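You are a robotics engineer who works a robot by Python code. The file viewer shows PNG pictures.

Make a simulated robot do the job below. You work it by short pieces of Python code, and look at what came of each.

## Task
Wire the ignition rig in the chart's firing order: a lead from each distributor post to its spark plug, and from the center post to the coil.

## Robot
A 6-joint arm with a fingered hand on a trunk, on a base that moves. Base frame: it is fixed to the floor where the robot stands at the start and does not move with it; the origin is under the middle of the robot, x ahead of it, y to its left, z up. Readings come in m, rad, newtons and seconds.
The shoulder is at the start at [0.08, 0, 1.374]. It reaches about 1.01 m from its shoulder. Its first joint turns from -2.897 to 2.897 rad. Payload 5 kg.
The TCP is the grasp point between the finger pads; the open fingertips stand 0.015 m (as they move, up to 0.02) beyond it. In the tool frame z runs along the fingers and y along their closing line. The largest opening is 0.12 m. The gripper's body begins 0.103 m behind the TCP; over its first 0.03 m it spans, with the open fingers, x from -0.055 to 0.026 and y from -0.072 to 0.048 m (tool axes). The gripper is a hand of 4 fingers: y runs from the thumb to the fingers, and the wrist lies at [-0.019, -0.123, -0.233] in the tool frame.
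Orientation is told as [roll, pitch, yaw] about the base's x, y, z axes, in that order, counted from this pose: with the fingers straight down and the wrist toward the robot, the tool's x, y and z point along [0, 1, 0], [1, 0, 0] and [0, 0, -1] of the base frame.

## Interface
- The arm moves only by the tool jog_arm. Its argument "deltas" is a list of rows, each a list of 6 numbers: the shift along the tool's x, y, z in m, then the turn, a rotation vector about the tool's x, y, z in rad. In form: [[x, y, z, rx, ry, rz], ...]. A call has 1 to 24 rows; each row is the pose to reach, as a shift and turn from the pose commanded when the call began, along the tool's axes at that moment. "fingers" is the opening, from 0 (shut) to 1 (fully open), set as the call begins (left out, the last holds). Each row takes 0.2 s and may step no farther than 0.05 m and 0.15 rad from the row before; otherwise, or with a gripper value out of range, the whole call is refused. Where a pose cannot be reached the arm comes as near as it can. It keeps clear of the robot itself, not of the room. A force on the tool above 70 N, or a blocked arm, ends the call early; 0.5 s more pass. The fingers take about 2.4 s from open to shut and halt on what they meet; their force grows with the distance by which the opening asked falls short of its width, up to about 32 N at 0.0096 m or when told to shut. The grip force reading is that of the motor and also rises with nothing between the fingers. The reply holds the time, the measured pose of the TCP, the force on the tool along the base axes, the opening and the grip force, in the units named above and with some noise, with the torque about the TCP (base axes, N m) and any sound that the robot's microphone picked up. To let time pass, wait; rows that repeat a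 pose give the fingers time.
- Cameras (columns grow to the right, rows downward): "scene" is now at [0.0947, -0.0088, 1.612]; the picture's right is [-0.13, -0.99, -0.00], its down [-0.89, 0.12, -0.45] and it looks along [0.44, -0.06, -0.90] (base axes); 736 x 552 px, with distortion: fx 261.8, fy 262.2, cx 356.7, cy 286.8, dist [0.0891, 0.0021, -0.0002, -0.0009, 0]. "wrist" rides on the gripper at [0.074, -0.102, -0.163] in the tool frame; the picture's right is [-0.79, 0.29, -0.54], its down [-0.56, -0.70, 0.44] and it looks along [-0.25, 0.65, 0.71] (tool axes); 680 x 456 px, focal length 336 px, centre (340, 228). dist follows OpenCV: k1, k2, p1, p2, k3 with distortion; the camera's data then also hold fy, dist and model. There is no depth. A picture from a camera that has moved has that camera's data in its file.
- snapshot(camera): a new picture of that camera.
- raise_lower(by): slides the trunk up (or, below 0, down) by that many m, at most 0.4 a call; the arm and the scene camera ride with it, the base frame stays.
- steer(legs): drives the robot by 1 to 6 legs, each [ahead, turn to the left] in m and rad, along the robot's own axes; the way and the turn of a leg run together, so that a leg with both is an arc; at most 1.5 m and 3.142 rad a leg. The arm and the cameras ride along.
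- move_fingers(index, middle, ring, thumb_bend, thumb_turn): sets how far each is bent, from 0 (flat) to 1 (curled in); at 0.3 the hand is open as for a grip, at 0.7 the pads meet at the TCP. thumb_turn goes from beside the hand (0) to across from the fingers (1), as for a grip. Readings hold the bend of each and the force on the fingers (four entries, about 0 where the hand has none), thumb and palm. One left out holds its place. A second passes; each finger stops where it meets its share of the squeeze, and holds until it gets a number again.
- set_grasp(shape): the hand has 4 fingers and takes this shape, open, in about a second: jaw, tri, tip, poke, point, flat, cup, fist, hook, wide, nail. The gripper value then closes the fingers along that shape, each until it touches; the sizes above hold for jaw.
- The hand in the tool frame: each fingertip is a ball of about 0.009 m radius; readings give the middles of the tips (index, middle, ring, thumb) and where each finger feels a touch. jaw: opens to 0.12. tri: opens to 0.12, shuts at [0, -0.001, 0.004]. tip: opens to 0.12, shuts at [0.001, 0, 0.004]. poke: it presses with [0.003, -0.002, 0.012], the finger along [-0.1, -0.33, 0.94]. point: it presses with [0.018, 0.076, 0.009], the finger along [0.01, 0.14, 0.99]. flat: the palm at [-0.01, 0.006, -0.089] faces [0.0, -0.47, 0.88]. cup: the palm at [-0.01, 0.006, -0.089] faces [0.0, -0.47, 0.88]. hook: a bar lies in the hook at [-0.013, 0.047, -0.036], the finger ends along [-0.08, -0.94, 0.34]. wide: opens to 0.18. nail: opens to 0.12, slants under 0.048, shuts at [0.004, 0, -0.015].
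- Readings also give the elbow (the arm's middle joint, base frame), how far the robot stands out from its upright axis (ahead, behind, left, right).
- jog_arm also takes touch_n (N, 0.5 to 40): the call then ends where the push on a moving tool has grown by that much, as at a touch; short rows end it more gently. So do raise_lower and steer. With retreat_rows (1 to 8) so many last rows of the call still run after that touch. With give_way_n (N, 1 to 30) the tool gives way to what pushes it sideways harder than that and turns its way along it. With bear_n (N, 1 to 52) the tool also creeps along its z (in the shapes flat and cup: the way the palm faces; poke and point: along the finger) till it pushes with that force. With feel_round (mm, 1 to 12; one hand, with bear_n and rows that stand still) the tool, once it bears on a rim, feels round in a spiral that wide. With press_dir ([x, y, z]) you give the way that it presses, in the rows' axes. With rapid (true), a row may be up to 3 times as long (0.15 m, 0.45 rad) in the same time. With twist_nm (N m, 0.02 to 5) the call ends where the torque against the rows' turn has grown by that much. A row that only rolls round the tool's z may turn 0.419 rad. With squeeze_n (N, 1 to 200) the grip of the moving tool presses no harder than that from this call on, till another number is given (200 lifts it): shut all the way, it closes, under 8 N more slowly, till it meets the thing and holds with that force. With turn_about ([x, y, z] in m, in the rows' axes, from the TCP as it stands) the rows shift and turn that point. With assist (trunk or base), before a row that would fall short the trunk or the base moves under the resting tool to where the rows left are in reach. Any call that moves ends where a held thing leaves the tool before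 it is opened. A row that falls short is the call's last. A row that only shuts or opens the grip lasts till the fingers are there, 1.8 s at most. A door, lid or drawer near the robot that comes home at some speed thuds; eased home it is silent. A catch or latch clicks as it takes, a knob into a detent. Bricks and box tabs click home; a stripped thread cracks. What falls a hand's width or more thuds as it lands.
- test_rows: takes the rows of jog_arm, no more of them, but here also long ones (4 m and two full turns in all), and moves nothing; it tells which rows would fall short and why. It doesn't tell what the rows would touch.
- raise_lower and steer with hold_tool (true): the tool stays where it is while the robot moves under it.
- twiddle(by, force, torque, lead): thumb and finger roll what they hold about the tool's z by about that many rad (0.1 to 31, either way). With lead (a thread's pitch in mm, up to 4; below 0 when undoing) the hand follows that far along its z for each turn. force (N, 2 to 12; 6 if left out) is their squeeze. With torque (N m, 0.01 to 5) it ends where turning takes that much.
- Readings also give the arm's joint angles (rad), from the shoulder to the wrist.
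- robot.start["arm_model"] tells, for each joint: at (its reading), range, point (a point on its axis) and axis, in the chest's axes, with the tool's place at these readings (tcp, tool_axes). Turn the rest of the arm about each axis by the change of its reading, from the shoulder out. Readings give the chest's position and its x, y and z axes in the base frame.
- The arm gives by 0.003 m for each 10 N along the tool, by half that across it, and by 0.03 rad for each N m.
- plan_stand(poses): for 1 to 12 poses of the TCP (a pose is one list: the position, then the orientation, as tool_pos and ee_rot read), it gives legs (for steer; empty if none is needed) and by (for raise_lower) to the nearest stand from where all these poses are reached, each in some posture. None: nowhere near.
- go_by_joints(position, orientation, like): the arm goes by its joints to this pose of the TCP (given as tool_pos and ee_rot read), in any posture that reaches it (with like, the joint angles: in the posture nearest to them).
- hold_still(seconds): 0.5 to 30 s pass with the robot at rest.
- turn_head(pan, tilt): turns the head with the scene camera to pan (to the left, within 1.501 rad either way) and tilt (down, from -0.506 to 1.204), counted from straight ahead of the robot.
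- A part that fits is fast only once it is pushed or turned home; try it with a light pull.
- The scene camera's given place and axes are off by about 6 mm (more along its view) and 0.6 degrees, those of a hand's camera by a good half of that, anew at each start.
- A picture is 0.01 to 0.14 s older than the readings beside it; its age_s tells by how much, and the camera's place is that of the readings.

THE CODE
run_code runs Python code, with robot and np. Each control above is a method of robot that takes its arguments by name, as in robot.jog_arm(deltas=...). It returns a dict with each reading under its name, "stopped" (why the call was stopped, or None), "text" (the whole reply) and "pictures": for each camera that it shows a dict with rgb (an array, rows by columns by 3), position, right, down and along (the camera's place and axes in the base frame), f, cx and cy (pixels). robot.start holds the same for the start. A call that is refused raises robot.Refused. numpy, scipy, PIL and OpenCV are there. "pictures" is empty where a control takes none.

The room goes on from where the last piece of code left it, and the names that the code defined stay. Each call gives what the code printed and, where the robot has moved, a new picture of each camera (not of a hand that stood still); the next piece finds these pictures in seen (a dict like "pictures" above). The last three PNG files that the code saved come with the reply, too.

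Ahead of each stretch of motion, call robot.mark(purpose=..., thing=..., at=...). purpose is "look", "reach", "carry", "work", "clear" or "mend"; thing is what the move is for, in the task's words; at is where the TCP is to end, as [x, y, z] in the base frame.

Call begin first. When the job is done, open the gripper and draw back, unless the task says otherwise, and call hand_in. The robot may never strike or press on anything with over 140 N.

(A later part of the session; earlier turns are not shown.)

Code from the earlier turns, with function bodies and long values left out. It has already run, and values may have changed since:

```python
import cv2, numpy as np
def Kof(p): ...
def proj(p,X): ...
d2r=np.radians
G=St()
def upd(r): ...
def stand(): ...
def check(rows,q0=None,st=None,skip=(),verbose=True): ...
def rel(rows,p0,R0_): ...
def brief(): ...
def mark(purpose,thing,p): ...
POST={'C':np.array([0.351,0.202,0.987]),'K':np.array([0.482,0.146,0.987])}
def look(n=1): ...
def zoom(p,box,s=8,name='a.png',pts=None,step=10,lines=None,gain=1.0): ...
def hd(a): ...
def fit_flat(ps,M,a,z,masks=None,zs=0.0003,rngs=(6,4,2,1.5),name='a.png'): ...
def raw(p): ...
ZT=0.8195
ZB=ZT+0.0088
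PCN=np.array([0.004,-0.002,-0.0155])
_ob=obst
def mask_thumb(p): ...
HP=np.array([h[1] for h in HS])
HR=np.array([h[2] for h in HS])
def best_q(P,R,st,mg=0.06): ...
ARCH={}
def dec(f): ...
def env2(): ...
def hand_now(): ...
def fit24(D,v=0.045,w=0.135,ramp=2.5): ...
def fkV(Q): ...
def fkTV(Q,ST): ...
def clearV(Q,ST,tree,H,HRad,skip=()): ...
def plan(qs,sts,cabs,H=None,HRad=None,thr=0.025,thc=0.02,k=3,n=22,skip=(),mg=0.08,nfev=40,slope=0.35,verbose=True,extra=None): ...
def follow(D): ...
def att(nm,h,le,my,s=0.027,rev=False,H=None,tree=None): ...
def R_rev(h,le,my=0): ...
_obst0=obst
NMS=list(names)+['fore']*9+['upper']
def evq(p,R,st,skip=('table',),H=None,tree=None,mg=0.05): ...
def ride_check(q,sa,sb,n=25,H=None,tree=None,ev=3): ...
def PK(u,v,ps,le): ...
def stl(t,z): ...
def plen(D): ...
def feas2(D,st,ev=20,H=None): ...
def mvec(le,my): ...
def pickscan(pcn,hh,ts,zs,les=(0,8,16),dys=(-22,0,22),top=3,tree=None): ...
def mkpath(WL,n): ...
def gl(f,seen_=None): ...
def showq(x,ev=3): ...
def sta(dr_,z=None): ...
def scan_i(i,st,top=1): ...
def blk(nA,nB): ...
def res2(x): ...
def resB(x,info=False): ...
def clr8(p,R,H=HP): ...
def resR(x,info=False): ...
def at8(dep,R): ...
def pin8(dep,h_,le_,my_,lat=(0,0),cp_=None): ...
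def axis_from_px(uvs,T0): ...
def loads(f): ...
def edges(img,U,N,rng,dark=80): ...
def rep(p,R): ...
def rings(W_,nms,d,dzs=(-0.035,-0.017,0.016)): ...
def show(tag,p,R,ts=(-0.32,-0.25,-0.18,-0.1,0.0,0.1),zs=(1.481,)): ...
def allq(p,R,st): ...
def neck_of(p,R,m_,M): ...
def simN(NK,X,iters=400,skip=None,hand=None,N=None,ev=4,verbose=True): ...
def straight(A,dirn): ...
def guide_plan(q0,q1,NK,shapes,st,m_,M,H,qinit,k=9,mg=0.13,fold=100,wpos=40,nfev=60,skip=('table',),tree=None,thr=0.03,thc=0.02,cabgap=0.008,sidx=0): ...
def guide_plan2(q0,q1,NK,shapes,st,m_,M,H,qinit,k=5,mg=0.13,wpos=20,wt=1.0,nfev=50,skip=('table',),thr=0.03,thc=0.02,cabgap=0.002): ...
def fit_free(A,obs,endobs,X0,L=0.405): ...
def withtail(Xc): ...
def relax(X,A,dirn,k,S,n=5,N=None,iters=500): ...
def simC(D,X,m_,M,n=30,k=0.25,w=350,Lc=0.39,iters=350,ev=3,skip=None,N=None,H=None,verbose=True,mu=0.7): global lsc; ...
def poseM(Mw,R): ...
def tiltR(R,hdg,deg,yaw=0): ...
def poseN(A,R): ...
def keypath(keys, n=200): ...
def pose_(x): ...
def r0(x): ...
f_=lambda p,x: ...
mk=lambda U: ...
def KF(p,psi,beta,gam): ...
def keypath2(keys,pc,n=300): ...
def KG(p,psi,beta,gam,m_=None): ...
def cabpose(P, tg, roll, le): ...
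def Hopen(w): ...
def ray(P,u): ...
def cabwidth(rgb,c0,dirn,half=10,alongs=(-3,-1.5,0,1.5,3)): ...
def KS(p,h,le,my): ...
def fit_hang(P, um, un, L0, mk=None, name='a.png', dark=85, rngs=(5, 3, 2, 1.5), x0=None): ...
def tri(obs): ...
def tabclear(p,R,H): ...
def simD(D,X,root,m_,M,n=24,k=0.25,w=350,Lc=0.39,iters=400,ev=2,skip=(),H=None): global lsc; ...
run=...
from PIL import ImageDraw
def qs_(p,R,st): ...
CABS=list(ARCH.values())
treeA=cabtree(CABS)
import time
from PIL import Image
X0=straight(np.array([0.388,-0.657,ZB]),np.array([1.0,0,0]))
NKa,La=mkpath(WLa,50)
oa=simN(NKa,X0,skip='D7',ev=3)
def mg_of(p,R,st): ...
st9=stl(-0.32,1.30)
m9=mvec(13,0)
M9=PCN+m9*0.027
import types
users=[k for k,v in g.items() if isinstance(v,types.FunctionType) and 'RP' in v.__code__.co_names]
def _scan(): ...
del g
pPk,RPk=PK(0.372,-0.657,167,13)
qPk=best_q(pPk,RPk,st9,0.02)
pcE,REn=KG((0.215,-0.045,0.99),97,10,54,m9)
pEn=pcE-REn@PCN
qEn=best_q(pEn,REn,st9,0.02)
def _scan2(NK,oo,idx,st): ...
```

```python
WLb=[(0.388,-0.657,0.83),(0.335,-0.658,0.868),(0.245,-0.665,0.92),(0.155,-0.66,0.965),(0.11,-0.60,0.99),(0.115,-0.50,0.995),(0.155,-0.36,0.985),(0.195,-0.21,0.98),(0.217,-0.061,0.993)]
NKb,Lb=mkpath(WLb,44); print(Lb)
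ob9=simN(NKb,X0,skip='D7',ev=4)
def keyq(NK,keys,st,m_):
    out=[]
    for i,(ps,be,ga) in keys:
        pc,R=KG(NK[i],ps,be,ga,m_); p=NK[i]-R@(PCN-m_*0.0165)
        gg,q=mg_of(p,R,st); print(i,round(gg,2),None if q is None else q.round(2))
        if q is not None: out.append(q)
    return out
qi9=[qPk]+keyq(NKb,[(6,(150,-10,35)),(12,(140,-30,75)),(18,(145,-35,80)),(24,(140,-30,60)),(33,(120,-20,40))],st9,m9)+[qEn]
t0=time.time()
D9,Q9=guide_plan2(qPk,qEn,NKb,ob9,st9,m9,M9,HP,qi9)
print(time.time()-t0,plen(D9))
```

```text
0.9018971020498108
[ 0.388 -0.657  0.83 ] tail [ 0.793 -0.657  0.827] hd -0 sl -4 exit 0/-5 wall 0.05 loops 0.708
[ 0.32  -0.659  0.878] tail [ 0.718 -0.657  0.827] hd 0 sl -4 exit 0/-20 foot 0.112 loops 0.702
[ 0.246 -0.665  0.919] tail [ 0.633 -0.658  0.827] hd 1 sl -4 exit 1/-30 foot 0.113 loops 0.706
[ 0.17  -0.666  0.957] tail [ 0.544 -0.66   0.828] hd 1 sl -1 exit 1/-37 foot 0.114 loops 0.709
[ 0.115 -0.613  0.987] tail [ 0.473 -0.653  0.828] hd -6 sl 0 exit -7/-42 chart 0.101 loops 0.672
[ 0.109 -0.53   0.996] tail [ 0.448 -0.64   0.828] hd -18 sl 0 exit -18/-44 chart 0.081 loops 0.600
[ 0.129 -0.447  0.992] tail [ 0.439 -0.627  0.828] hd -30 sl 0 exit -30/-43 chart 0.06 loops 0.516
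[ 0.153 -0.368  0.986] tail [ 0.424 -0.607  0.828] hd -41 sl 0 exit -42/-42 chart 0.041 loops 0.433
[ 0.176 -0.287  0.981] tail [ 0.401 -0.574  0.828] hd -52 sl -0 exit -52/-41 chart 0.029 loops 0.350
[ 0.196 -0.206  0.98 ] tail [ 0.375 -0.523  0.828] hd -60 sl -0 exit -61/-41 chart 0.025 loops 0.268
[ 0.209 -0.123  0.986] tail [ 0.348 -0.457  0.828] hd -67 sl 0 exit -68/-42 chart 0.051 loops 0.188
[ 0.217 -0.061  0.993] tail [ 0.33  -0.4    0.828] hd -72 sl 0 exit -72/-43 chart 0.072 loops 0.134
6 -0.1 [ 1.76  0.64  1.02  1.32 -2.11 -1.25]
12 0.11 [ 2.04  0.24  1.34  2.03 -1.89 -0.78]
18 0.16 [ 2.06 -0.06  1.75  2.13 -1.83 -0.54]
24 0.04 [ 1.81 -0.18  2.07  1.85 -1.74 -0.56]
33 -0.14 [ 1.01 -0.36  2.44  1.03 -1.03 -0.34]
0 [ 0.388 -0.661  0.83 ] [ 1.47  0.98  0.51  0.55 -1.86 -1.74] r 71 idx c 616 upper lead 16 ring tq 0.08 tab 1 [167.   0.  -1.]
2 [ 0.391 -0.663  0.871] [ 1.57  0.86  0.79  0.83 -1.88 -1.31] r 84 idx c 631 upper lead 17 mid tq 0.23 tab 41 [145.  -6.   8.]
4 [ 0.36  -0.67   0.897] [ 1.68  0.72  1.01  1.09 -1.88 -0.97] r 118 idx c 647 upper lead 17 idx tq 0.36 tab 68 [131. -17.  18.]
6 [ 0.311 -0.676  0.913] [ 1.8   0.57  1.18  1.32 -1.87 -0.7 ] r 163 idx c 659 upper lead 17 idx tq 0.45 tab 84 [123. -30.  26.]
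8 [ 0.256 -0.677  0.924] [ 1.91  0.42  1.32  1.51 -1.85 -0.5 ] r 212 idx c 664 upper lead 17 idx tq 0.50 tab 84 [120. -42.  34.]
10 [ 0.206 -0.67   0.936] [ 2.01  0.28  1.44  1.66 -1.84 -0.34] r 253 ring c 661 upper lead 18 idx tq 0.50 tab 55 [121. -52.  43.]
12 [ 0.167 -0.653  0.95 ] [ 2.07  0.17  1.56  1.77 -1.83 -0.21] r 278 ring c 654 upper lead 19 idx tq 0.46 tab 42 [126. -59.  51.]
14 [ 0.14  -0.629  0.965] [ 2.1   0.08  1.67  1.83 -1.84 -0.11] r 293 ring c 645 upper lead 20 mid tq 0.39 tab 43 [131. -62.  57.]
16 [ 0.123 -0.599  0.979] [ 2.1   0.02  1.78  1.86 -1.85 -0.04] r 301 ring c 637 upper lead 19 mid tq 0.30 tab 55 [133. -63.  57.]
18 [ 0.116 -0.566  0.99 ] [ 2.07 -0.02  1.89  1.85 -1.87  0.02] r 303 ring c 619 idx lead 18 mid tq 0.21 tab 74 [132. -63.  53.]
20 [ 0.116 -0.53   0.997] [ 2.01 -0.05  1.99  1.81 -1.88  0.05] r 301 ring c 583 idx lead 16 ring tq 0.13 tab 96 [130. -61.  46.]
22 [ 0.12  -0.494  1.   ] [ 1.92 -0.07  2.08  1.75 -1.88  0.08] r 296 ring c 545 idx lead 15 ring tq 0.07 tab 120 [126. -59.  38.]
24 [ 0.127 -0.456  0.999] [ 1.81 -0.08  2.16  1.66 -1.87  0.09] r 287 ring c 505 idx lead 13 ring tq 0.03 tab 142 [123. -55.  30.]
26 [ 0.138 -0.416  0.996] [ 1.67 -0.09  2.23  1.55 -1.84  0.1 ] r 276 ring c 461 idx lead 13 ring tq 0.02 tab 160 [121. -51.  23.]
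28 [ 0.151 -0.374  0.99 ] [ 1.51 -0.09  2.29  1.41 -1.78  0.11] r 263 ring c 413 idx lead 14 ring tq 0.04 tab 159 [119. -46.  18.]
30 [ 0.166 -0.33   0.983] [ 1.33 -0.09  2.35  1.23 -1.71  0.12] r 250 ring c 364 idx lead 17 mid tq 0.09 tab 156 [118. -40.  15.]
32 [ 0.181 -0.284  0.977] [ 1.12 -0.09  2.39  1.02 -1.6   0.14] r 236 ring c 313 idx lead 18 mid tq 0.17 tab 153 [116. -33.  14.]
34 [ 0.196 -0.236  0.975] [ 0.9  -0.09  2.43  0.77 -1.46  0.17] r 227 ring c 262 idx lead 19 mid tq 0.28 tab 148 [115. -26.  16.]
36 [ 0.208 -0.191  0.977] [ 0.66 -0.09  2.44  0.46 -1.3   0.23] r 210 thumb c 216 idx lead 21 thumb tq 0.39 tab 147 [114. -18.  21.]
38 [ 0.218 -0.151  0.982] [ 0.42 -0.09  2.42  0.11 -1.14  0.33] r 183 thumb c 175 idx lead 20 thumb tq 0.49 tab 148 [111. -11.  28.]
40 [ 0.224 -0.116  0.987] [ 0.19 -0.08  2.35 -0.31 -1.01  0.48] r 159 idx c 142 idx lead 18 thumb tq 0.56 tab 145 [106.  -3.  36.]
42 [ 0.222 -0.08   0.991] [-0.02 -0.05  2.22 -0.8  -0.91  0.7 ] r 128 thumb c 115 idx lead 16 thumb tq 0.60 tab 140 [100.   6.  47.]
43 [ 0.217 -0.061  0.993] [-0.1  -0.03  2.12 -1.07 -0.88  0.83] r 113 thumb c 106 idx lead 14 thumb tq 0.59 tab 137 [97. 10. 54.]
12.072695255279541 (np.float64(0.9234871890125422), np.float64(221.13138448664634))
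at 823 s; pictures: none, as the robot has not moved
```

```python
print(dec(clearV)); print(dec(fkTV)); print(dec(fkV))
import cv2
def rayS(P,u):
    K,d=Kof(P); x=cv2.undistortPoints(np.array([[u]],float),K,d)[0,0]
    v=P['along']+P['right']*x[0]+P['down']*x[1]; return v/np.linalg.norm(v)
def onzS(P,u,z):
    v=rayS(P,u); o=P['position']; return o+v*(z-o[2])/v[2]
for u in ((645,466),(734,458),(690,550),(660,490)):
    print(u,[onzS(G.S,u,z).round(2).tolist() for z in (0,0.5,0.8,1.0,1.2)])
zoom(G.S,(560,400,736,552),5,'z.png')
```

```text
(Q,ST,tree,H,HRad,skip) p=fkTV(Q,ST)#0; R=#1; pts=#2; n=len(Q); Hw=(p[[:,None]]+np.einsum('nij,kj->nki',R,H)); Fw=np.concatenate([((pts[[:,2:3]]*(1-FT))+(pts[[:,4:5]]*FT)),((pts[[:,1:2]]*0.25)+(pts[[:,2:3]]*0.75))],1); fr=np.r_[[FR,0.06]]; A=np.concatenate([Hw,Fw],1); rad=np.r_[[HRad,fr]]; o=obst(A.reshape(-1,3)); L558:; k=next(o.items())#0; v=#1; if TRUE (k not in skip) goto 586; goto 558; L586:; yield v; goto 558; L594:; dr=(np.min([],0).reshape(n,-1)-rad); dc=((tree.query(A.reshape(-1,3))[0].reshape(n,-1)-rad)-0.0035); return [p,R,dr,dc]; v=?; k=?
(Q,ST) p=fkV(Q)#0; R=#1; pts=#2; ST=np.broadcast_to(np.array(ST,float),[len(Q),4]); Rb=Rot.from_rotvec(np.outer(ST[[:,2]],(0, 0, 1))).as_matrix(); o=ST[[:,(0, 1, 3)]]; return [(np.einsum('nij,nj->ni',Rb,p)+o),(Rb@R),(np.einsum('nij,nkj->nki',Rb,pts)+o[[:,None]])]
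(Q) n=len(Q); R=np.tile(np.eye(3),[n,1,1]); t=np.zeros([n,3]); pts=[]; L184:; i=next(range(6)); pts.append(((R@PT[i])+t)); Ri=Rot.from_rotvec(np.outer((Q[[:,i]]-Q0[i]),AX[i])).as_matrix(); t=(np.einsum('nij,nj->ni',R,(PT[i]-(Ri@PT[i])))+t); R=(R@Ri); goto 184; L514:; return [((R@TCP0)+t),(R@RT0),np.stack(pts,1)]
(645, 466) [[0.68, -1.65, 0.0], [0.47, -1.27, 0.5], [0.35, -1.04, 0.8], [0.26, -0.89, 1.0], [0.18, -0.74, 1.2]]
(734, 458) [[0.88, -2.05, -0.0], [0.61, -1.55, 0.5], [0.45, -1.26, 0.8], [0.34, -1.06, 1.0], [0.24, -0.86, 1.2]]
(690, 550) [[0.4, -1.69, 0.0], [0.27, -1.3, 0.5], [0.19, -1.06, 0.8], [0.14, -0.91, 1.0], [0.09, -0.75, 1.2]]
(660, 490) [[0.59, -1.68, 0.0], [0.41, -1.29, 0.5], [0.3, -1.06, 0.8], [0.22, -0.9, 1.0], [0.15, -0.75, 1.2]]
at 823 s; pictures: z.png
```

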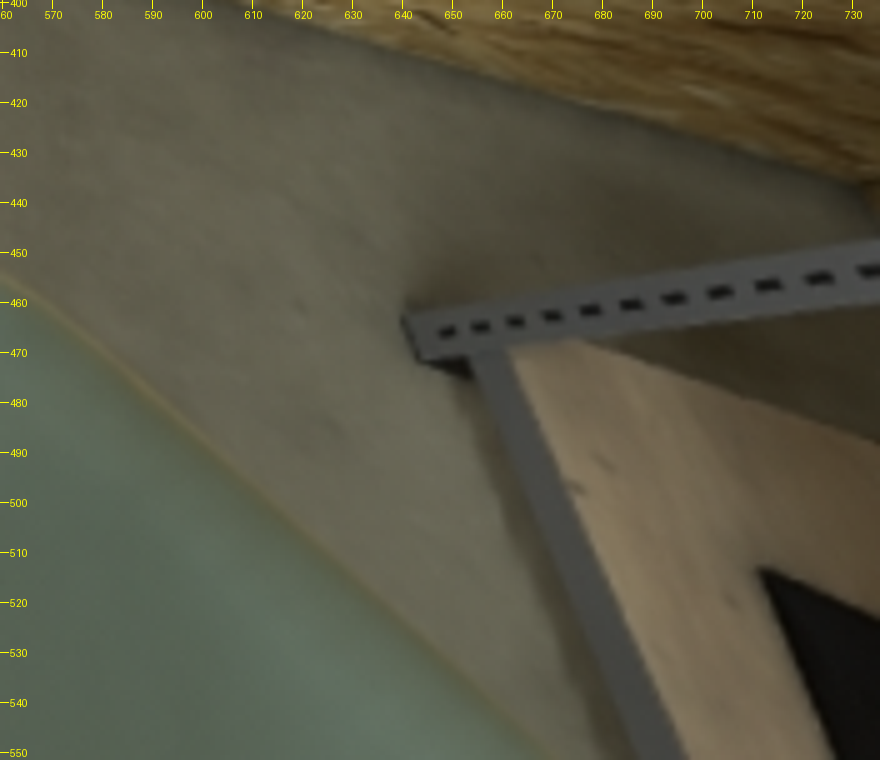

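```python
def showQ(Q,st,H,ev=16,skip=(),m_=None):
    p,R,dr,dc=clearV(Q,np.tile(st,(len(Q),1)),treeA,H,HR,skip); _,_,pts=fkTV(Q,st)
    for i in list(range(0,len(Q)-1,ev))+[len(Q)-1]:
        print(i,(p[i]+R[i]@PCN).round(3),Q[i].round(2),'r %.0f %s c %.0f %s'%(dr[i].min()*1e3,NMS[dr[i].argmin()],dc[i].min()*1e3,NMS[dc[i].argmin()]),'elb',pts[i,2].round(2),'wr',pts[i,4].round(2))
showQ(Q9,st9,HP)
st0=stand(); stA=stl(-0.32,st0[3])
print(np.round(st0,3),np.round(stA,3))
ride_check(G.q,st0,stA,10,H=hand_now(),tree=treeA,ev=3)
print(G.r['trunk travel left (down, up)'], G.r['stands out'])
```

```text
0 [ 0.372 -0.657  0.83 ] [ 1.47  0.98  0.51  0.55 -1.86 -1.74] r 1 idx c 616 upper elb [ 0.13 -0.62  1.1 ] wr [ 0.42 -0.79  1.04]
16 [ 0.36  -0.657  0.895] [ 1.64  0.76  0.96  1.02 -1.88 -1.05] r 62 thumb c 643 upper elb [ 0.05 -0.63  1.03] wr [ 0.31 -0.85  1.04]
32 [ 0.279 -0.666  0.928] [ 1.85  0.5   1.25  1.41 -1.86 -0.6 ] r 89 thumb c 662 upper elb [-0.04 -0.61  0.96] wr [ 0.17 -0.88  0.98]
48 [ 0.193 -0.659  0.951] [ 2.02  0.26  1.46  1.68 -1.84 -0.31] r 99 ring c 660 upper elb [-0.12 -0.56  0.92] wr [ 0.05 -0.86  0.93]
64 [ 0.136 -0.625  0.978] [ 2.1   0.09  1.66  1.83 -1.84 -0.12] r 108 palm c 646 upper elb [-0.15 -0.5   0.9 ] wr [-0.02 -0.82  0.92]
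80 [ 0.113 -0.572  1.001] [ 2.08 -0.01  1.85  1.85 -1.86 -0.  ] r 128 palm c 630 idx elb [-0.17 -0.47  0.89] wr [-0.03 -0.77  0.95]
96 [ 0.112 -0.51   1.012] [ 1.98 -0.06  2.02  1.79 -1.88  0.06] r 147 palm c 570 idx elb [-0.18 -0.45  0.89] wr [-0.01 -0.73  0.98]
112 [ 0.123 -0.444  1.013] [ 1.79 -0.08  2.17  1.65 -1.86  0.09] r 160 palm c 501 idx elb [-0.18 -0.44  0.89] wr [ 0.03 -0.67  1.02]
128 [ 0.143 -0.372  1.003] [ 1.54 -0.09  2.28  1.43 -1.79  0.1 ] r 159 ring c 422 idx elb [-0.18 -0.43  0.89] wr [ 0.07 -0.6   1.06]
144 [ 0.168 -0.293  0.989] [ 1.22 -0.09  2.37  1.12 -1.65  0.13] r 155 ring c 336 idx elb [-0.18 -0.43  0.89] wr [ 0.09 -0.51  1.08]
160 [ 0.193 -0.209  0.982] [ 0.83 -0.09  2.43  0.68 -1.41  0.19] r 148 thumb c 248 idx elb [-0.18 -0.43  0.89] wr [ 0.09 -0.4   1.1 ]
176 [ 0.212 -0.136  0.985] [ 0.41 -0.09  2.42  0.1  -1.14  0.33] r 148 thumb c 175 idx elb [-0.18 -0.43  0.89] wr [ 0.05 -0.29  1.1 ]
192 [ 0.22  -0.074  0.989] [ 0.03 -0.06  2.26 -0.67 -0.93  0.63] r 136 thumb c 121 idx elb [-0.17 -0.42  0.89] wr [ 0.01 -0.19  1.06]
199 [ 0.215 -0.045  0.99 ] [-0.1  -0.03  2.12 -1.07 -0.88  0.83] r 113 thumb c 106 idx elb [-0.17 -0.41  0.89] wr [-0.01 -0.14  1.03]
[-0.145 -0.377  0.95   1.482] [-0.23  -0.499  0.942  1.482]
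0 [0.195 0.343 0.928] r 47 idx c 52 idx
3 [0.168 0.302 0.928] r 82 thumb c 90 idx
6 [0.142 0.261 0.928] r 93 thumb c 134 idx
9 [0.116 0.219 0.928] r 106 thumb c 181 idx
min 0.047 0.052
[-0.761, 0.079] [0.807, 0.296, 0.338, 0.338]
at 823 s; pictures: none, as the robot has not moved
```

```python
pH=pPk+[0,0,0.033]
qH=best_q(pH,RPk,st9,0.02); print(qH)
stA=[st0[0]-0.15*np.cos(st0[2]),st0[1]-0.15*np.sin(st0[2]),st0[2],st0[3]]
out=plan([[G.q,qH]],[stA],CABS,H=Hopen(0.031),thr=0.05,verbose=2)
print(plen(out[0][0]))
```

```text
[ 1.4749  0.9504  0.6674  0.5776 -1.9653 -1.6663]
0 [0.108 0.221 0.928] [-0.4   0.33  1.05 -1.47 -0.43  0.16] rigid 0.110 thumb cab 0.186 idx
2 [0.143 0.146 0.931] [-0.3   0.19  1.36 -0.94 -0.52 -0.27] rigid 0.106 idx cab 0.176 thumb
4 [0.184 0.069 0.937] [-0.15  0.1   1.59 -0.52 -0.65 -0.6 ] rigid 0.065 thumb cab 0.125 thumb
6 [ 0.223 -0.007  0.943] [ 0.04  0.05  1.75 -0.19 -0.81 -0.84] rigid 0.050 idx cab 0.089 ring
8 [ 0.258 -0.084  0.949] [ 0.27  0.04  1.85  0.07 -1.   -1.02] rigid 0.097 idx cab 0.096 ring
10 [ 0.289 -0.162  0.952] [ 0.5   0.07  1.87  0.26 -1.21 -1.15] rigid 0.134 idx cab 0.145 idx
12 [ 0.315 -0.241  0.955] [ 0.72  0.15  1.83  0.42 -1.42 -1.25] rigid 0.138 idx cab 0.216 idx
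14 [ 0.338 -0.325  0.96 ] [ 0.94  0.26  1.72  0.54 -1.62 -1.33] rigid 0.122 ring cab 0.297 idx
16 [ 0.358 -0.418  0.97 ] [ 1.13  0.41  1.53  0.61 -1.79 -1.41] rigid 0.101 ring cab 0.386 idx
18 [ 0.372 -0.516  0.987] [ 1.29  0.6   1.25  0.64 -1.91 -1.49] rigid 0.090 ring cab 0.485 idx
20 [ 0.376 -0.61   1.013] [ 1.42  0.82  0.89  0.61 -1.97 -1.6 ] rigid 0.102 ring cab 0.581 idx
21 [ 0.371 -0.651  1.029] [ 1.47  0.95  0.67  0.58 -1.97 -1.67] rigid 0.131 ring cab 0.624 idx
(np.float64(0.934308117616216), np.float64(94.0357145089831))
at 823 s; pictures: none, as the robot has not moved
```

```python
pPk,RPk=PK(0.373,-0.656,165,13)
ZTR=1.308
mark('reach','last lead (near boot)',pPk)
upd(robot.steer(legs=[[-0.15,0]])); brief(); print(np.round(stand(),4),G.p)
st_=stand(); st9=[st_[0],st_[1],st_[2],ZTR]
pH=pPk+[0,0,0.03]
print('pick q',best_q(pPk,RPk,st9,0.0))
qH=best_q(pH,RPk,st9,0.02); print('hover q',qH)
out=plan([[G.q,qH]],[st_],CABS,H=Hopen(0.031),thr=0.06,verbose=1)
rowsA=fit24(follow(out[0][0]),0.045,0.12,2.5); print(len(rowsA))
check(rowsA,st=st_,skip=(),verbose=True)
print(robot.test_rows(deltas=rel(rowsA,G.p,G.R))['text'][:600])
```

```text
t 825.2 p [0.1065 0.2212 0.9291] F [-0.6  1.  -0.4] w 0.0255 grip 0.1 stop None {}
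[-0.2345 -0.5033  0.9505  1.48  ] [0.1065 0.2212 0.9291]
pick q [ 1.4771  0.9866  0.4716  0.5619 -1.809  -1.7207]
hover q [ 1.4771  0.9514  0.6331  0.5824 -1.9152 -1.6494]
0 [0.106 0.217 0.927] [-0.4   0.33  1.05 -1.48 -0.43  0.16] rigid 0.110 thumb cab 0.190 idx
2 [0.137 0.14  0.933] [-0.3   0.18  1.39 -0.89 -0.52 -0.32] rigid 0.109 idx cab 0.179 thumb
4 [0.176 0.062 0.94 ] [-0.14  0.08  1.63 -0.44 -0.66 -0.67] rigid 0.074 thumb cab 0.133 thumb
6 [ 0.214 -0.014  0.946] [ 0.07  0.03  1.79 -0.09 -0.83 -0.92] rigid 0.062 idx cab 0.099 ring
8 [ 0.25  -0.091  0.95 ] [ 0.3   0.03  1.88  0.16 -1.03 -1.09] rigid 0.106 idx cab 0.108 ring
10 [ 0.282 -0.17   0.952] [ 0.54  0.07  1.88  0.35 -1.25 -1.21] rigid 0.134 idx cab 0.158 idx
12 [ 0.309 -0.251  0.953] [ 0.76  0.15  1.82  0.49 -1.45 -1.29] rigid 0.137 idx cab 0.228 idx
14 [ 0.334 -0.336  0.956] [ 0.97  0.27  1.69  0.59 -1.64 -1.36] rigid 0.124 ring cab 0.310 idx
16 [ 0.355 -0.428  0.964] [ 1.15  0.42  1.49  0.64 -1.79 -1.43] rigid 0.101 ring cab 0.398 idx
18 [ 0.371 -0.523  0.979] [ 1.3   0.61  1.21  0.65 -1.89 -1.5 ] rigid 0.086 ring cab 0.493 idx
20 [ 0.377 -0.614  1.002] [ 1.43  0.83  0.85  0.62 -1.93 -1.59] rigid 0.098 ring cab 0.586 idx
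21 [ 0.374 -0.654  1.016] [ 1.48  0.95  0.63  0.58 -1.92 -1.65] rigid 0.128 ring cab 0.627 idx
24
rows 24 clear (0.062, 'idx', 'P2', 5) joint margin 0.08 max step 0.27 end q [ 1.48  0.95  0.64  0.58 -1.92 -1.65]
every row is in reach
fingertips at the last pose, as now bent (base frame): [[0.509, -0.536, 1.03], [0.532, -0.562, 1.067], [0.555, -0.567, 1.071], [0.508, -0.581, 1.033]]
at 825 s; pictures: scene, wrist
```

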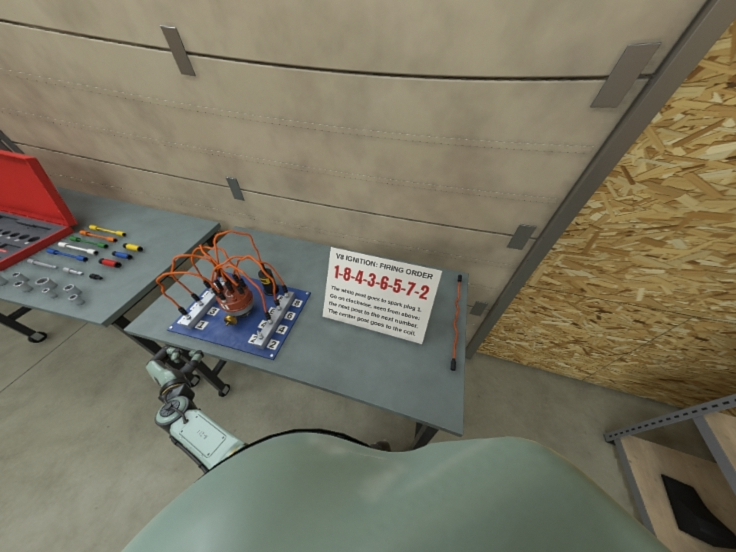

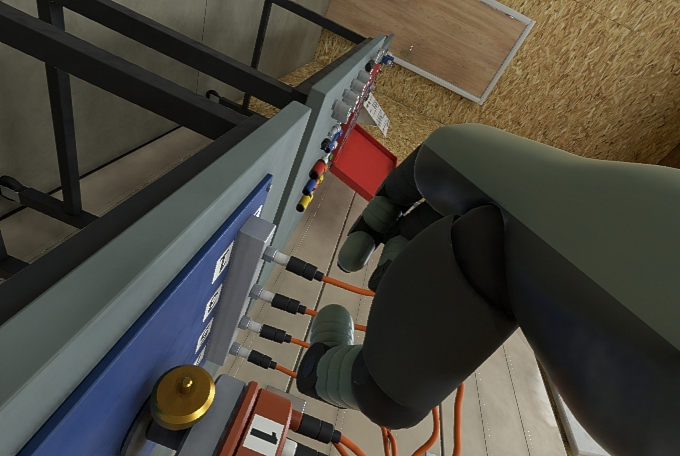

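```python
r=run(rowsA,fingers=0.26)
print(G.q.round(2),np.round(stand(),4))
if not r['stopped']:
    by=pH[2]-G.p[2]
    print('by',by)
    upd(robot.raise_lower(by=float(by))); brief(); print(np.round(stand(),4),G.q.round(2))
    look(3)
    print(G.p,pH)
    uvs=proj(raw(G.W),np.array([[0.346,-0.656,ZB],[0.389,-0.656,ZB]])); print(uvs)
    zoom(G.W,(240,180,440,340),5,'z.png',pts=uvs,gain=1.5)
```

```text
t 830.4 p [ 0.3753 -0.6563  1.0159] F [0.4 0.6 0.3] w 0.0309 grip 0.1 stop None {}
[ 1.48  0.96  0.6   0.57 -1.9  -1.67] [-0.2324 -0.4996  0.9505  1.4816]
by -0.17194091543979828
t 833.0 p [ 0.3757 -0.6557  0.8427] F [-0.8  0.2  0.1] w 0.0309 grip 0.0 stop None {}
[-0.2328 -0.5007  0.9504  1.3124] [ 1.48  0.96  0.59  0.57 -1.9  -1.67]
[ 0.3767 -0.6554  0.8426] [ 0.3738 -0.6545  0.844 ]
[[276.5781 298.3521]
 [344.1668 311.6008]]
at 833 s; pictures: scene, wrist, z.png
```

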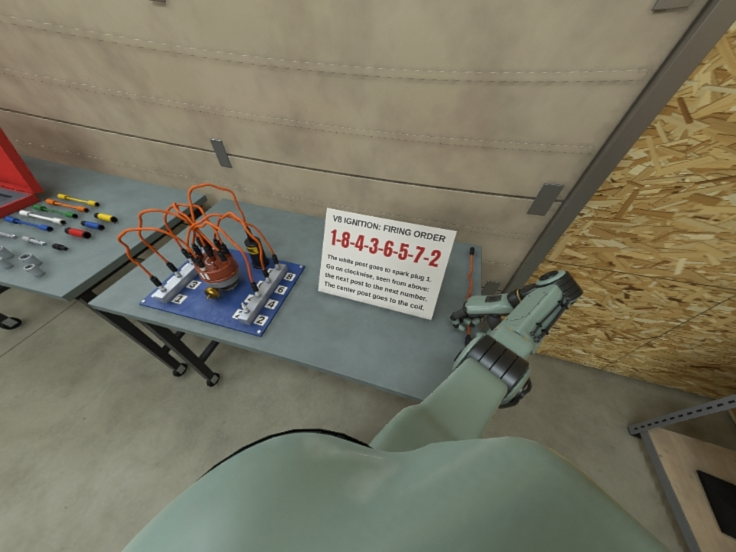

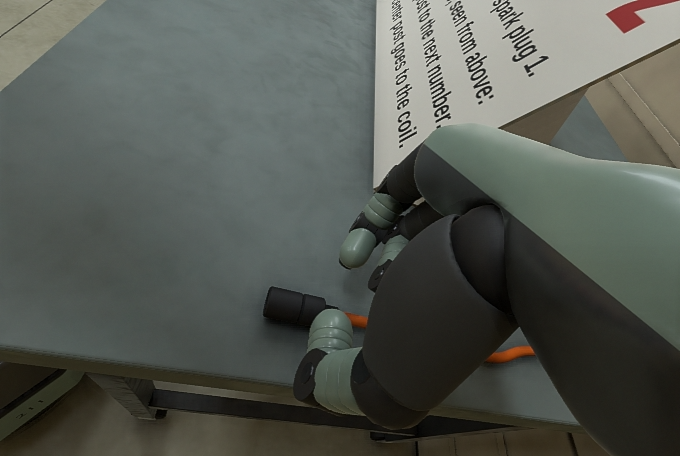

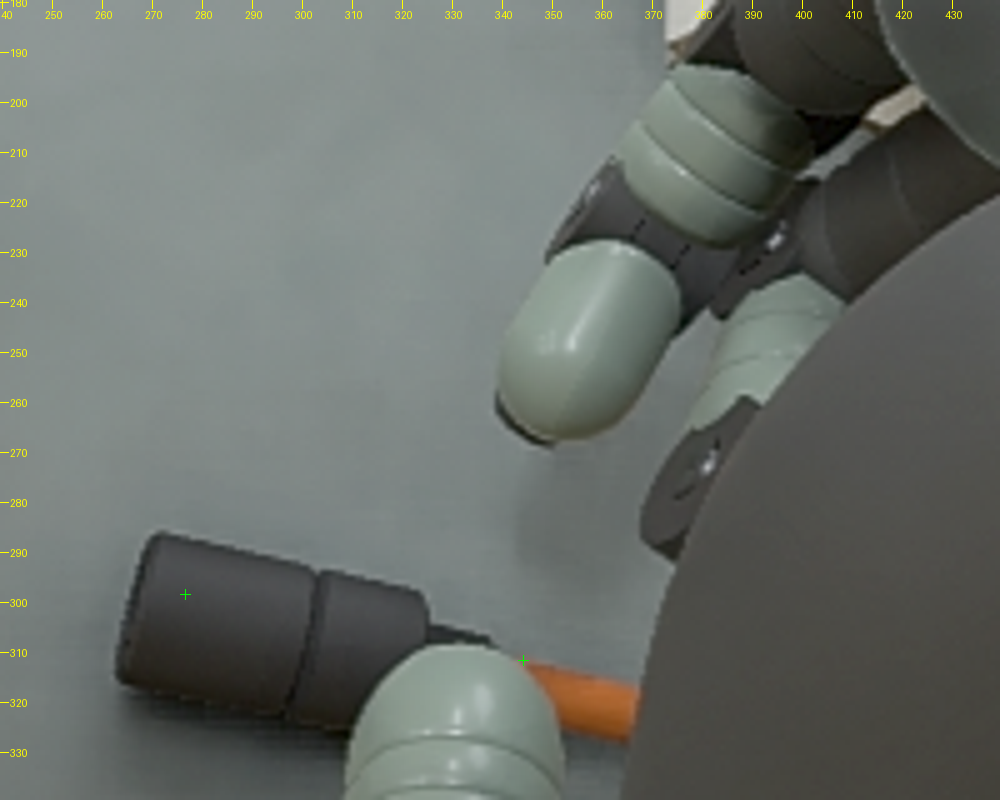

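```python
Mq,aq=fit_flat([raw(G.W)],np.array([0.3415,-0.659,ZB]),d2r(180),ZB,masks=[mask_thumb(G.W)],zs=0.0002,rngs=(10,6,4,2,1.5),name='z.png')
st9=stand()
pcq=Mq-0.027*hd(aq); print(pcq)
for ps in (162,165,168,171,174):
    o=[]
    for le in (11,13,15,17):
        p,R=PK(pcq[0],pcq[1],ps,le); Q=qs_(p,R,st9)
        o.append('%d:q3 %.2f q5 %.2f'%(le,Q[0][2],Q[0][4]) if Q else '%d:-'%le)
    print(ps,o)
```

```text
boot [ 0.3403 -0.6585  3.1174  0.8283] deg 178.6 sd [0.0001 0.0002 0.0068 0.0002] (25, 0.2)
[ 0.3672 -0.6591  0.8283]
162 ['11:q3 0.67 q5 -1.85', '13:q3 0.58 q5 -1.83', '15:q3 0.45 q5 -1.80', '17:-']
165 ['11:q3 0.62 q5 -1.85', '13:q3 0.50 q5 -1.82', '15:-', '17:-']
168 ['11:q3 0.55 q5 -1.85', '13:q3 0.41 q5 -1.81', '15:-', '17:-']
171 ['11:q3 0.48 q5 -1.84', '13:-', '15:-', '17:-']
174 ['11:q3 0.38 q5 -1.81', '13:-', '15:-', '17:-']
at 833 s; pictures: z.png
```

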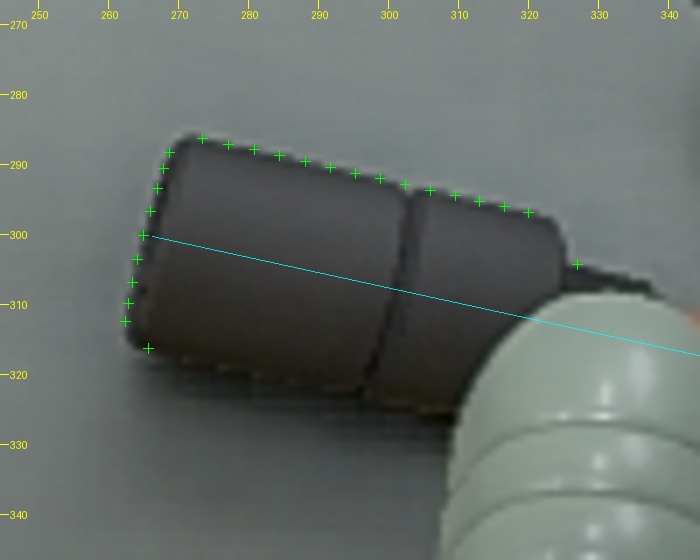

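```python
print(ARCH.keys())
for k in ARCH:
    A=ARCH[k]; d_=np.linalg.norm(A[:,:2]-POST['D7'][:2],axis=1)
    if k in ('P4','D2','P1','D0','P7','D6','P4D2','P1D0','P7D6'): print(k,A[::2].round(3).tolist())
pPk,RPk=PK(pcq[0],pcq[1],165,13)
qPk=best_q(pPk,RPk,st9,0.02)
m9=mvec(11,-7); M9=PCN+m9*0.027
K1=KG((0.215,-0.045,0.99),97,10,54,m9)
K2=KG((0.232,0.055,1.03),98,48,80,m9)
K3=KS((0.258,0.115,1.035),15,12,-4)
K4=KS((0.2925,0.1577,1.028),45,10,-4)
D2_=keypath2([K1,K2,K3,K4],PCN,80)
feas2(D2_,st9,5,HP)
```

```text
dict_keys(['P6D4', 'P3D3', 'P5D5', 'KC', 'P7D6', 'P4D2', 'P8D1', 'P1D0'])
P7D6 [[0.448, 0.366, 0.931], [0.449, 0.366, 0.966], [0.451, 0.364, 1.001], [0.45, 0.359, 1.035], [0.441, 0.349, 1.067], [0.424, 0.334, 1.093], [0.402, 0.313, 1.109], [0.382, 0.285, 1.112], [0.366, 0.256, 1.105], [0.356, 0.227, 1.088], [0.349, 0.203, 1.064], [0.345, 0.182, 1.036], [0.343, 0.162, 1.008]]
P4D2 [[0.308, 0.051, 0.931], [0.31, 0.047, 0.966], [0.314, 0.041, 1.0], [0.316, 0.042, 1.034], [0.318, 0.053, 1.067], [0.322, 0.074, 1.094], [0.329, 0.103, 1.112], [0.337, 0.136, 1.118], [0.343, 0.169, 1.111], [0.346, 0.199, 1.095], [0.346, 0.224, 1.07], [0.344, 0.242, 1.041], [0.343, 0.254, 1.008]]
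P1D0 [[0.297, 0.208, 1.011], [0.295, 0.212, 1.043], [0.291, 0.223, 1.073], [0.282, 0.241, 1.098], [0.269, 0.266, 1.115], [0.255, 0.295, 1.119], [0.245, 0.324, 1.111], [0.242, 0.349, 1.091], [0.242, 0.366, 1.063], [0.24, 0.373, 1.031], [0.239, 0.373, 0.999], [0.239, 0.37, 0.967], [0.238, 0.366, 0.934]]
0 [ 0.215 -0.045  0.99 ] [-0.14 -0.01  2.04 -1.22 -0.97  1.03]  0.21 q2 r112 thumb c107 idx
5 [ 0.217 -0.025  1.   ] [-0.16  0.02  1.99 -1.31 -0.91  0.99]  0.24 q2 r103 thumb c95 idx
10 [ 0.22  -0.006  1.009] [-0.16  0.05  1.94 -1.38 -0.83  0.92]  0.27 q2 r97 thumb c85 idx
15 [0.223 0.012 1.017] [-0.16  0.07  1.9  -1.43 -0.75  0.85]  0.29 q2 r93 thumb c78 idx
20 [0.226 0.029 1.023] [-0.15  0.09  1.87 -1.44 -0.67  0.75]  0.31 q2 r91 thumb c74 idx
25 [0.229 0.044 1.028] [-0.13  0.11  1.86 -1.42 -0.58  0.63]  0.33 q2 r90 thumb c72 idx
30 [0.232 0.057 1.03 ] [-0.11  0.13  1.85 -1.33 -0.5   0.46]  0.35 q2 r90 thumb c71 thumb
35 [0.236 0.068 1.032] [-0.08  0.14  1.85 -1.14 -0.43  0.18]  0.36 q2 r92 thumb c68 thumb
40 [0.24  0.078 1.033] [-0.07  0.17  1.86 -0.85 -0.43 -0.22]  0.39 q2 r91 thumb c66 thumb
45 [0.243 0.087 1.034] [-0.05  0.2   1.87 -0.57 -0.48 -0.6 ]  0.42 q2 r92 thumb c63 thumb
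50 [0.248 0.096 1.034] [-0.04  0.24  1.87 -0.37 -0.57 -0.91]  0.46 q2 r91 idx c59 thumb
55 [0.253 0.105 1.035] [-0.02  0.28  1.86 -0.21 -0.65 -1.15]  0.50 q2 r81 idx c55 thumb
60 [0.258 0.115 1.035] [ 0.01  0.32  1.85 -0.05 -0.72 -1.35]  0.54 q2 r72 idx c51 thumb
65 [0.265 0.126 1.034] [ 0.05  0.35  1.81  0.16 -0.75 -1.56]  0.57 q2 r63 idx c43 thumb
70 [0.274 0.137 1.033] [ 0.11  0.38  1.75  0.44 -0.77 -1.8 ]  0.60 q2 r51 idx c32 thumb
75 [0.284 0.148 1.03 ] [ 0.19  0.43  1.65  0.76 -0.82 -2.08]  0.65 q2 r39 idx c19 thumb
79 [0.292 0.158 1.028] [ 0.24  0.49  1.53  1.02 -0.88 -2.29]  0.71 q2 r28 thumb c9 thumb
at 833 s; pictures: none, as the robot has not moved
```

```python
print(dec(R_rev))
for pos,hh in (((0.29,-0.09),-85),((0.29,-0.09),-110),((0.24,-0.08),-100),((0.20,-0.07),-115),((0.20,-0.07),-135)):
    _=pickscan(np.array(pos),hh,(-0.32,-0.22,-0.12),(1.31,1.40,1.48),(4,12),(-15,0,15),3,treeA)
```

```text
(h,le,my) z=((hd(d2r(h))*np.cos(d2r(le)))+np.array([0,0,-np.sin(d2r(le))])); x=((hd(d2r(h))*np.sin(d2r(le)))+np.array([0,0,np.cos(d2r(le))])); return (rv((z*d2r(my)))@np.array([x,np.cross(z,x),z]).T)
[ 0.29 -0.09] -85 1
   sc 0.97 le 4 dy -15 t -0.22 z 1.48 mj 0.15 r 0.029 ring c 0.045 flange [ 0.46  0.72  0.5   0.32 -1.76 -2.49]
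[ 0.29 -0.09] -110 6
   sc 1.39 le 4 dy 0 t -0.22 z 1.48 mj 0.24 r 0.027 ring c 0.066 flange [ 0.49  0.67  0.6   0.4  -1.76 -2.34]
   sc 1.28 le 4 dy -15 t -0.22 z 1.48 mj 0.27 r 0.026 ring c 0.068 palm [ 0.54  0.58  0.77  0.49 -1.74 -2.12]
   sc 0.78 le 12 dy -15 t -0.32 z 1.31 mj 0.11 r 0.019 ring c 0.062 palm [ 0.44  0.98  0.49  0.5  -1.9  -1.9 ]
[ 0.24 -0.08] -100 7
   sc 1.08 le 4 dy -15 t -0.32 z 1.40 mj 0.19 r 0.022 ring c 0.064 flange [ 0.38  0.77  0.66  0.49 -1.82 -2.1 ]
   sc 1.05 le 4 dy -15 t -0.22 z 1.48 mj 0.16 r 0.022 ring c 0.064 flange [ 0.45  0.47  0.95  0.47 -1.85 -2.16]
   sc 0.83 le 12 dy -15 t -0.22 z 1.48 mj 0.16 r 0.015 ring c 0.036 flange [ 0.42  0.58  0.75  0.41 -1.84 -2.11]
[ 0.2  -0.07] -115 13
   sc 0.98 le 4 dy -15 t -0.32 z 1.48 mj 0.31 r 0.020 ring c 0.088 palm [ 0.37  0.64  0.66  0.57 -1.57 -1.93]
   sc 0.98 le 4 dy -15 t -0.32 z 1.40 mj 0.18 r 0.020 ring c 0.088 palm [ 0.37  0.56  1.04  0.59 -1.83 -1.76]
   sc 0.98 le 4 dy -15 t -0.22 z 1.48 mj 0.21 r 0.020 ring c 0.088 palm [ 0.45  0.31  1.21  0.57 -1.8  -1.87]
[ 0.2  -0.07] -135 25
   sc 1.03 le 4 dy 0 t -0.32 z 1.48 mj 0.39 r 0.020 ring c 0.089 palm [ 0.38  0.59  0.74  0.59 -1.56 -1.85]
   sc 1.03 le 4 dy 0 t -0.32 z 1.40 mj 0.21 r 0.020 ring c 0.089 palm [ 0.38  0.53  1.09  0.61 -1.8  -1.68]
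   sc 1.03 le 4 dy 0 t -0.22 z 1.48 mj 0.24 r 0.020 ring c 0.089 palm [ 0.46  0.29  1.24  0.59 -1.77 -1.8 ]
at 833 s; pictures: none, as the robot has not moved
```

```python
pc4,R4=KS((0.2925,0.1577,1.028),45,10,-4); p4=pc4-R4@PCN
q4_=best_q(p4,R4,st9,0.05); n4=neck_of(p4,R4,m9,M9); n0=neck_of(pPk,RPk,m9,M9); print(n0,n4,q4_)
WLc=[n0,(0.345,-0.661,0.875),(0.25,-0.668,0.925),(0.155,-0.66,0.965),(0.108,-0.60,0.99),(0.112,-0.50,0.998),(0.148,-0.36,0.99),(0.182,-0.21,0.985),(0.195,-0.07,1.0),(0.21,0.04,1.03),(0.25,0.113,1.047),n4]
NKc,Lc=mkpath(WLc,54); print(Lc)
X0=straight(n0,np.array([1.0,-0.02,0]))
oc9=simN(NKc,X0,skip='D7',ev=4)
qi9=[Q9[i] for i in (0,30,60,90,120,150,175)]+keyq(NKc,[(41,(105,10,45)),(46,(102,45,55))],st9,m9)+[q4_]
t0=time.time()
D9c,Q9c=guide_plan2(qPk,q4_,NKc,oc9,st9,m9,M9,HP,qi9,k=8,thr=0.028,thc=0.009)
print(time.time()-t0,plen(D9c))
```

```text
[ 0.3836 -0.6614  0.8294] [0.2917 0.1581 1.0445] [ 0.2405  0.4852  1.5264  1.0184 -0.8842 -2.2939]
1.1528232012209536
[ 0.384 -0.661  0.829] tail [ 0.788 -0.669  0.827] hd -2 sl -4 exit -1/-4 wall 0.054 loops 0.713
[ 0.324 -0.662  0.891] tail [ 0.719 -0.668  0.827] hd -1 sl -4 exit -1/-23 chart 0.119 loops 0.703
[ 0.244 -0.669  0.928] tail [ 0.627 -0.668  0.826] hd 0 sl -4 exit 0/-32 foot 0.123 loops 0.710
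[ 0.163 -0.664  0.961] tail [ 0.536 -0.668  0.828] hd -1 sl -1 exit -1/-37 chart 0.122 loops 0.709
[ 0.109 -0.603  0.989] tail [ 0.464 -0.658  0.828] hd -9 sl 0 exit -9/-43 chart 0.104 loops 0.665
[ 0.109 -0.516  0.998] tail [ 0.44  -0.643  0.828] hd -21 sl 0 exit -21/-44 chart 0.083 loops 0.587
[ 0.129 -0.431  0.995] tail [ 0.427 -0.626  0.828] hd -33 sl 0 exit -33/-44 chart 0.062 loops 0.500
[ 0.151 -0.348  0.989] tail [ 0.408 -0.6    0.828] hd -44 sl 0 exit -45/-43 chart 0.045 loops 0.415
[ 0.172 -0.263  0.985] tail [ 0.382 -0.558  0.828] hd -54 sl -0 exit -55/-42 chart 0.036 loops 0.329
[ 0.187 -0.177  0.986] tail [ 0.352 -0.498  0.828] hd -63 sl 0 exit -63/-42 chart 0.044 loops 0.246
[ 0.194 -0.091  0.996] tail [ 0.324 -0.423  0.828] hd -69 sl 0 exit -69/-44 chart 0.076 loops 0.172
[ 0.2   -0.006  1.016] tail [ 0.3   -0.338  0.83 ] hd -73 sl 3 exit -73/-47 chart 0.104 loops 0.117
[0.224 0.074 1.04 ] tail [ 0.286 -0.256  0.833] hd -80 sl 7 exit -79/-50 P2 0.068 loops 0.074
[0.276 0.143 1.046] tail [ 0.287 -0.19   0.834] hd -88 sl 8 exit -88/-50 P4 0.023 loops 0.022
[0.292 0.158 1.044] tail [ 0.289 -0.175  0.834] hd -91 sl 7 exit -90/-50 P4 0.01 loops 0.010
41 0.19 [-0.11 -0.03  2.22 -0.89 -1.04  0.75]
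46 0.45 [-0.25  0.23  1.89 -1.16 -1.04  0.34]
0 [ 0.383 -0.661  0.83 ] [ 1.49  0.96  0.5   0.56 -1.82 -1.73] r 74 idx c 621 upper lead 16 ring tq 0.04 tab 1 [172.  -2.   0.]
2 [ 0.381 -0.668  0.874] [ 1.6   0.9   0.64  0.88 -1.87 -1.41] r 100 idx c 645 upper lead 18 mid tq 0.25 tab 44 [155.  -7.  15.]
4 [ 0.353 -0.674  0.894] [ 1.71  0.76  0.83  1.16 -1.88 -1.14] r 130 idx c 660 upper lead 19 idx tq 0.40 tab 63 [144. -16.  28.]
6 [ 0.306 -0.674  0.906] [ 1.82  0.58  1.03  1.41 -1.87 -0.91] r 170 idx c 666 upper lead 19 idx tq 0.49 tab 70 [138. -25.  41.]
8 [ 0.252 -0.669  0.921] [ 1.92  0.4   1.22  1.61 -1.86 -0.72] r 216 idx c 666 upper lead 20 idx tq 0.52 tab 52 [137. -33.  52.]
10 [ 0.201 -0.662  0.943] [ 2.    0.27  1.37  1.77 -1.85 -0.58] r 259 ring c 662 upper lead 20 idx tq 0.51 tab 36 [139. -38.  62.]
12 [ 0.161 -0.651  0.963] [ 2.07  0.17  1.49  1.88 -1.86 -0.47] r 292 ring c 657 upper lead 21 idx tq 0.47 tab 30 [142. -40.  70.]
14 [ 0.133 -0.632  0.979] [ 2.1   0.1   1.58  1.96 -1.87 -0.42] r 313 ring c 649 upper lead 22 mid tq 0.40 tab 30 [145. -39.  75.]
16 [ 0.118 -0.602  0.99 ] [ 2.08  0.03  1.66  2.02 -1.88 -0.42] r 320 ring c 641 upper lead 21 mid tq 0.30 tab 32 [149. -37.  77.]
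18 [ 0.115 -0.563  0.996] [ 2.02 -0.02  1.73  2.05 -1.88 -0.46] r 316 ring c 619 idx lead 19 mid tq 0.20 tab 35 [152. -33.  78.]
20 [ 0.117 -0.52   0.999] [ 1.92 -0.06  1.78  2.06 -1.88 -0.53] r 312 ring c 577 idx lead 18 mid tq 0.11 tab 40 [156. -29.  77.]
22 [ 0.122 -0.475  0.999] [ 1.8  -0.08  1.83  2.04 -1.86 -0.62] r 303 palm c 533 idx lead 17 mid tq 0.02 tab 47 [159. -23.  75.]
24 [ 0.13  -0.432  0.997] [ 1.68 -0.09  1.87  2.   -1.84 -0.72] r 296 palm c 490 idx lead 16 mid tq -0.03 tab 56 [162. -18.  73.]
26 [ 0.141 -0.39   0.994] [ 1.55 -0.09  1.9   1.94 -1.81 -0.82] r 287 palm c 448 idx lead 16 mid tq -0.06 tab 69 [164. -12.  69.]
28 [ 0.152 -0.349  0.99 ] [ 1.42 -0.08  1.93  1.87 -1.76 -0.92] r 268 flange c 405 idx lead 16 thumb tq -0.07 tab 82 [165.  -6.  66.]
30 [ 0.164 -0.306  0.987] [ 1.29 -0.07  1.97  1.78 -1.69 -1.01] r 254 fore c 362 idx lead 14 thumb tq -0.06 tab 97 [166.  -0.  62.]
32 [ 0.173 -0.263  0.985] [ 1.17 -0.06  2.    1.7  -1.6  -1.09] r 250 fore c 318 idx lead 12 thumb tq -0.04 tab 110 [167.   6.  60.]
34 [ 0.181 -0.22   0.986] [ 1.04 -0.06  2.04  1.6  -1.5  -1.17] r 240 thumb c 277 idx lead 10 thumb tq -0.02 tab 123 [167.  12.  57.]
36 [ 0.186 -0.177  0.987] [ 0.91 -0.05  2.07  1.5  -1.4  -1.23] r 207 thumb c 238 idx lead 7 thumb tq 0.00 tab 129 [167.  18.  55.]
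38 [ 0.19  -0.135  0.991] [ 0.78 -0.03  2.09  1.38 -1.3  -1.27] r 179 thumb c 201 ring lead 5 thumb tq 0.03 tab 133 [167.  25.  53.]
40 [ 0.193 -0.092  0.997] [ 0.65  0.    2.1   1.26 -1.21 -1.3 ] r 156 idx c 166 ring lead 3 thumb tq 0.06 tab 139 [168.  32.  51.]
42 [ 0.196 -0.048  1.006] [ 0.53  0.05  2.09  1.13 -1.14 -1.34] r 129 idx c 137 ring lead -0 thumb tq 0.07 tab 148 [169.  40.  49.]
44 [ 0.202 -0.006  1.017] [ 0.42  0.12  2.06  1.02 -1.09 -1.41] r 106 thumb c 117 thumb lead -4 thumb tq 0.04 tab 154 [170.  48.  48.]
46 [0.211 0.035 1.028] [ 0.34  0.19  2.    0.95 -1.04 -1.52] r 95 thumb c 92 thumb lead -8 thumb tq -0.02 tab 155 [172.  57.  48.]
48 [0.228 0.073 1.037] [ 0.29  0.27  1.9   0.92 -1.   -1.69] r 87 thumb c 66 thumb lead -10 thumb tq -0.12 tab 152 [175.  67.  47.]
50 [0.25  0.109 1.043] [ 0.26  0.35  1.78  0.94 -0.96 -1.91] r 77 thumb c 47 thumb lead -8 thumb tq -0.25 tab 148 [179.  78.  44.]
52 [0.277 0.142 1.045] [ 0.24  0.44  1.62  0.98 -0.91 -2.16] r 50 idx c 32 thumb lead -4 thumb tq -0.39 tab 143 [-151.   88.   16.]
53 [0.291 0.158 1.045] [ 0.24  0.49  1.53  1.02 -0.88 -2.29] r 28 thumb c 30 idx lead -2 thumb tq -0.46 tab 139 [ -27.   87. -107.]
30.651775598526 (np.float64(1.1624233330550677), np.float64(243.8117867695872))
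at 833 s; pictures: none, as the robot has not moved
```

```python
import inspect
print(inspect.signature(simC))
t0=time.time()
oC=simC(D9c,X0,m9,M9,n=48,skip='D7',H=HP)
print(time.time()-t0)
def plot3(items,name,box=((-0.75,0.3),(0.0,0.7),(0.8,1.2)),sc=900):
    # top view (v to the left, u up) and front view (v, z)
    W=int((box[0][1]-box[0][0])*sc); H1=int((box[1][1]-box[1][0])*sc); H2=int((box[2][1]-box[2][0])*sc)
    im=Image.new('RGB',(W,H1+H2),'white'); Dd=ImageDraw.Draw(im)
    f1=lambda p:((box[0][1]-p[1])*sc,(box[1][1]-p[0])*sc); f2=lambda p:((box[0][1]-p[1])*sc,H1+(box[2][1]-p[2])*sc)
    for kind,P,col in items:
        for f in (f1,f2):
            if kind=='l': Dd.line([f(p) for p in P],fill=col,width=2)
            else:
                for p in P:
                    x,y=f(p); r_=p[3]*sc; Dd.ellipse([x-r_,y-r_,x+r_,y+r_],outline=col)
    im.save(name)
base=[('l',A,(255,160,0)) for A in ARCH.values()]+[('s',[np.r_[v,0.006] for v in POST.values()],'black'),('l',np.array([(0.419,-0.123,ZT),(0.419,-0.545,ZT),(0.606,-0.545,ZT),(0.606,-0.123,ZT),(0.419,-0.123,ZT)]),'blue'),('l',np.array([(0.145,0.3,ZT),(0.145,-0.69,ZT),(0.7,-0.69,ZT)]),'green'),('l',np.array([(0.186,0.3,ZT),(0.186,-0.021,ZT),(0.52,-0.021,ZT)]),'blue')]
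it=list(base)
for i in (12,24,36,47):
    Xc,_,p,R=oC[min(i,len(oC)-1)]
    it+=[('l',Xc,'red'),('s',np.c_[p+HP@R.T,HR],'gray')]
plot3(it,'p.png')
```

```text
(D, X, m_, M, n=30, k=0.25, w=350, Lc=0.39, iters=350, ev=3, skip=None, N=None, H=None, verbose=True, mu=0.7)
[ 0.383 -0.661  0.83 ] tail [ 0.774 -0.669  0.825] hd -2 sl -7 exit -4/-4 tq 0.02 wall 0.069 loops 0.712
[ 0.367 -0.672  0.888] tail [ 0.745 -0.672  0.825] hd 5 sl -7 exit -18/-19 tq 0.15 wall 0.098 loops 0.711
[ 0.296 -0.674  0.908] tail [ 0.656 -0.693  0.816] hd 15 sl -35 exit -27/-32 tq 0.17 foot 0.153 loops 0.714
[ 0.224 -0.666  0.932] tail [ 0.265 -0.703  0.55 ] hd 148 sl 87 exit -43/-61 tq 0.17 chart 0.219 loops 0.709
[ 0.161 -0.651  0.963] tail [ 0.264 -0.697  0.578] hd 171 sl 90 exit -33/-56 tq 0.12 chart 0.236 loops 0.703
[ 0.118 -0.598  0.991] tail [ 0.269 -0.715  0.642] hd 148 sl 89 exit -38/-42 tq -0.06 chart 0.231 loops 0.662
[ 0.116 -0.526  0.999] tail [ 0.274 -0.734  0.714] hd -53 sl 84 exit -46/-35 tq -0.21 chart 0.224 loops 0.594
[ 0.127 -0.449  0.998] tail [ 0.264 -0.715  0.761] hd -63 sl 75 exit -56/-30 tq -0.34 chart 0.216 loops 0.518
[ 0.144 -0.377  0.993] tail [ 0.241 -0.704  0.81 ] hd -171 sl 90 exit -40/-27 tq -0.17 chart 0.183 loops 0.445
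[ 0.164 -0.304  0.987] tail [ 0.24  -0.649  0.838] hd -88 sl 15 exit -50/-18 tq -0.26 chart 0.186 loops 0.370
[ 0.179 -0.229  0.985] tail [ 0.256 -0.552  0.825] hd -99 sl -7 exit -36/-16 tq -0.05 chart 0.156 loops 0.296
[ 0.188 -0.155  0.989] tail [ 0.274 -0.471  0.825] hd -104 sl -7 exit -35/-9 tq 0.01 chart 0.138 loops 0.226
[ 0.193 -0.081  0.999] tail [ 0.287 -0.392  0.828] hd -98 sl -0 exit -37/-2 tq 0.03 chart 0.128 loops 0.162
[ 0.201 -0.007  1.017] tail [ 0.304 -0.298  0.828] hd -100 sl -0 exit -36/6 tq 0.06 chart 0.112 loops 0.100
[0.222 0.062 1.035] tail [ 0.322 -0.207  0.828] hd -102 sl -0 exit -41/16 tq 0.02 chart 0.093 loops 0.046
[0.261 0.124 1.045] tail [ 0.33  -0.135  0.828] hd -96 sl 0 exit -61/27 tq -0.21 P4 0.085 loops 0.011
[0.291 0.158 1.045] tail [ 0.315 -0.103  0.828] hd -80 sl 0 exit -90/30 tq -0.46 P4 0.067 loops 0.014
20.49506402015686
at 833 s; pictures: p.png
```

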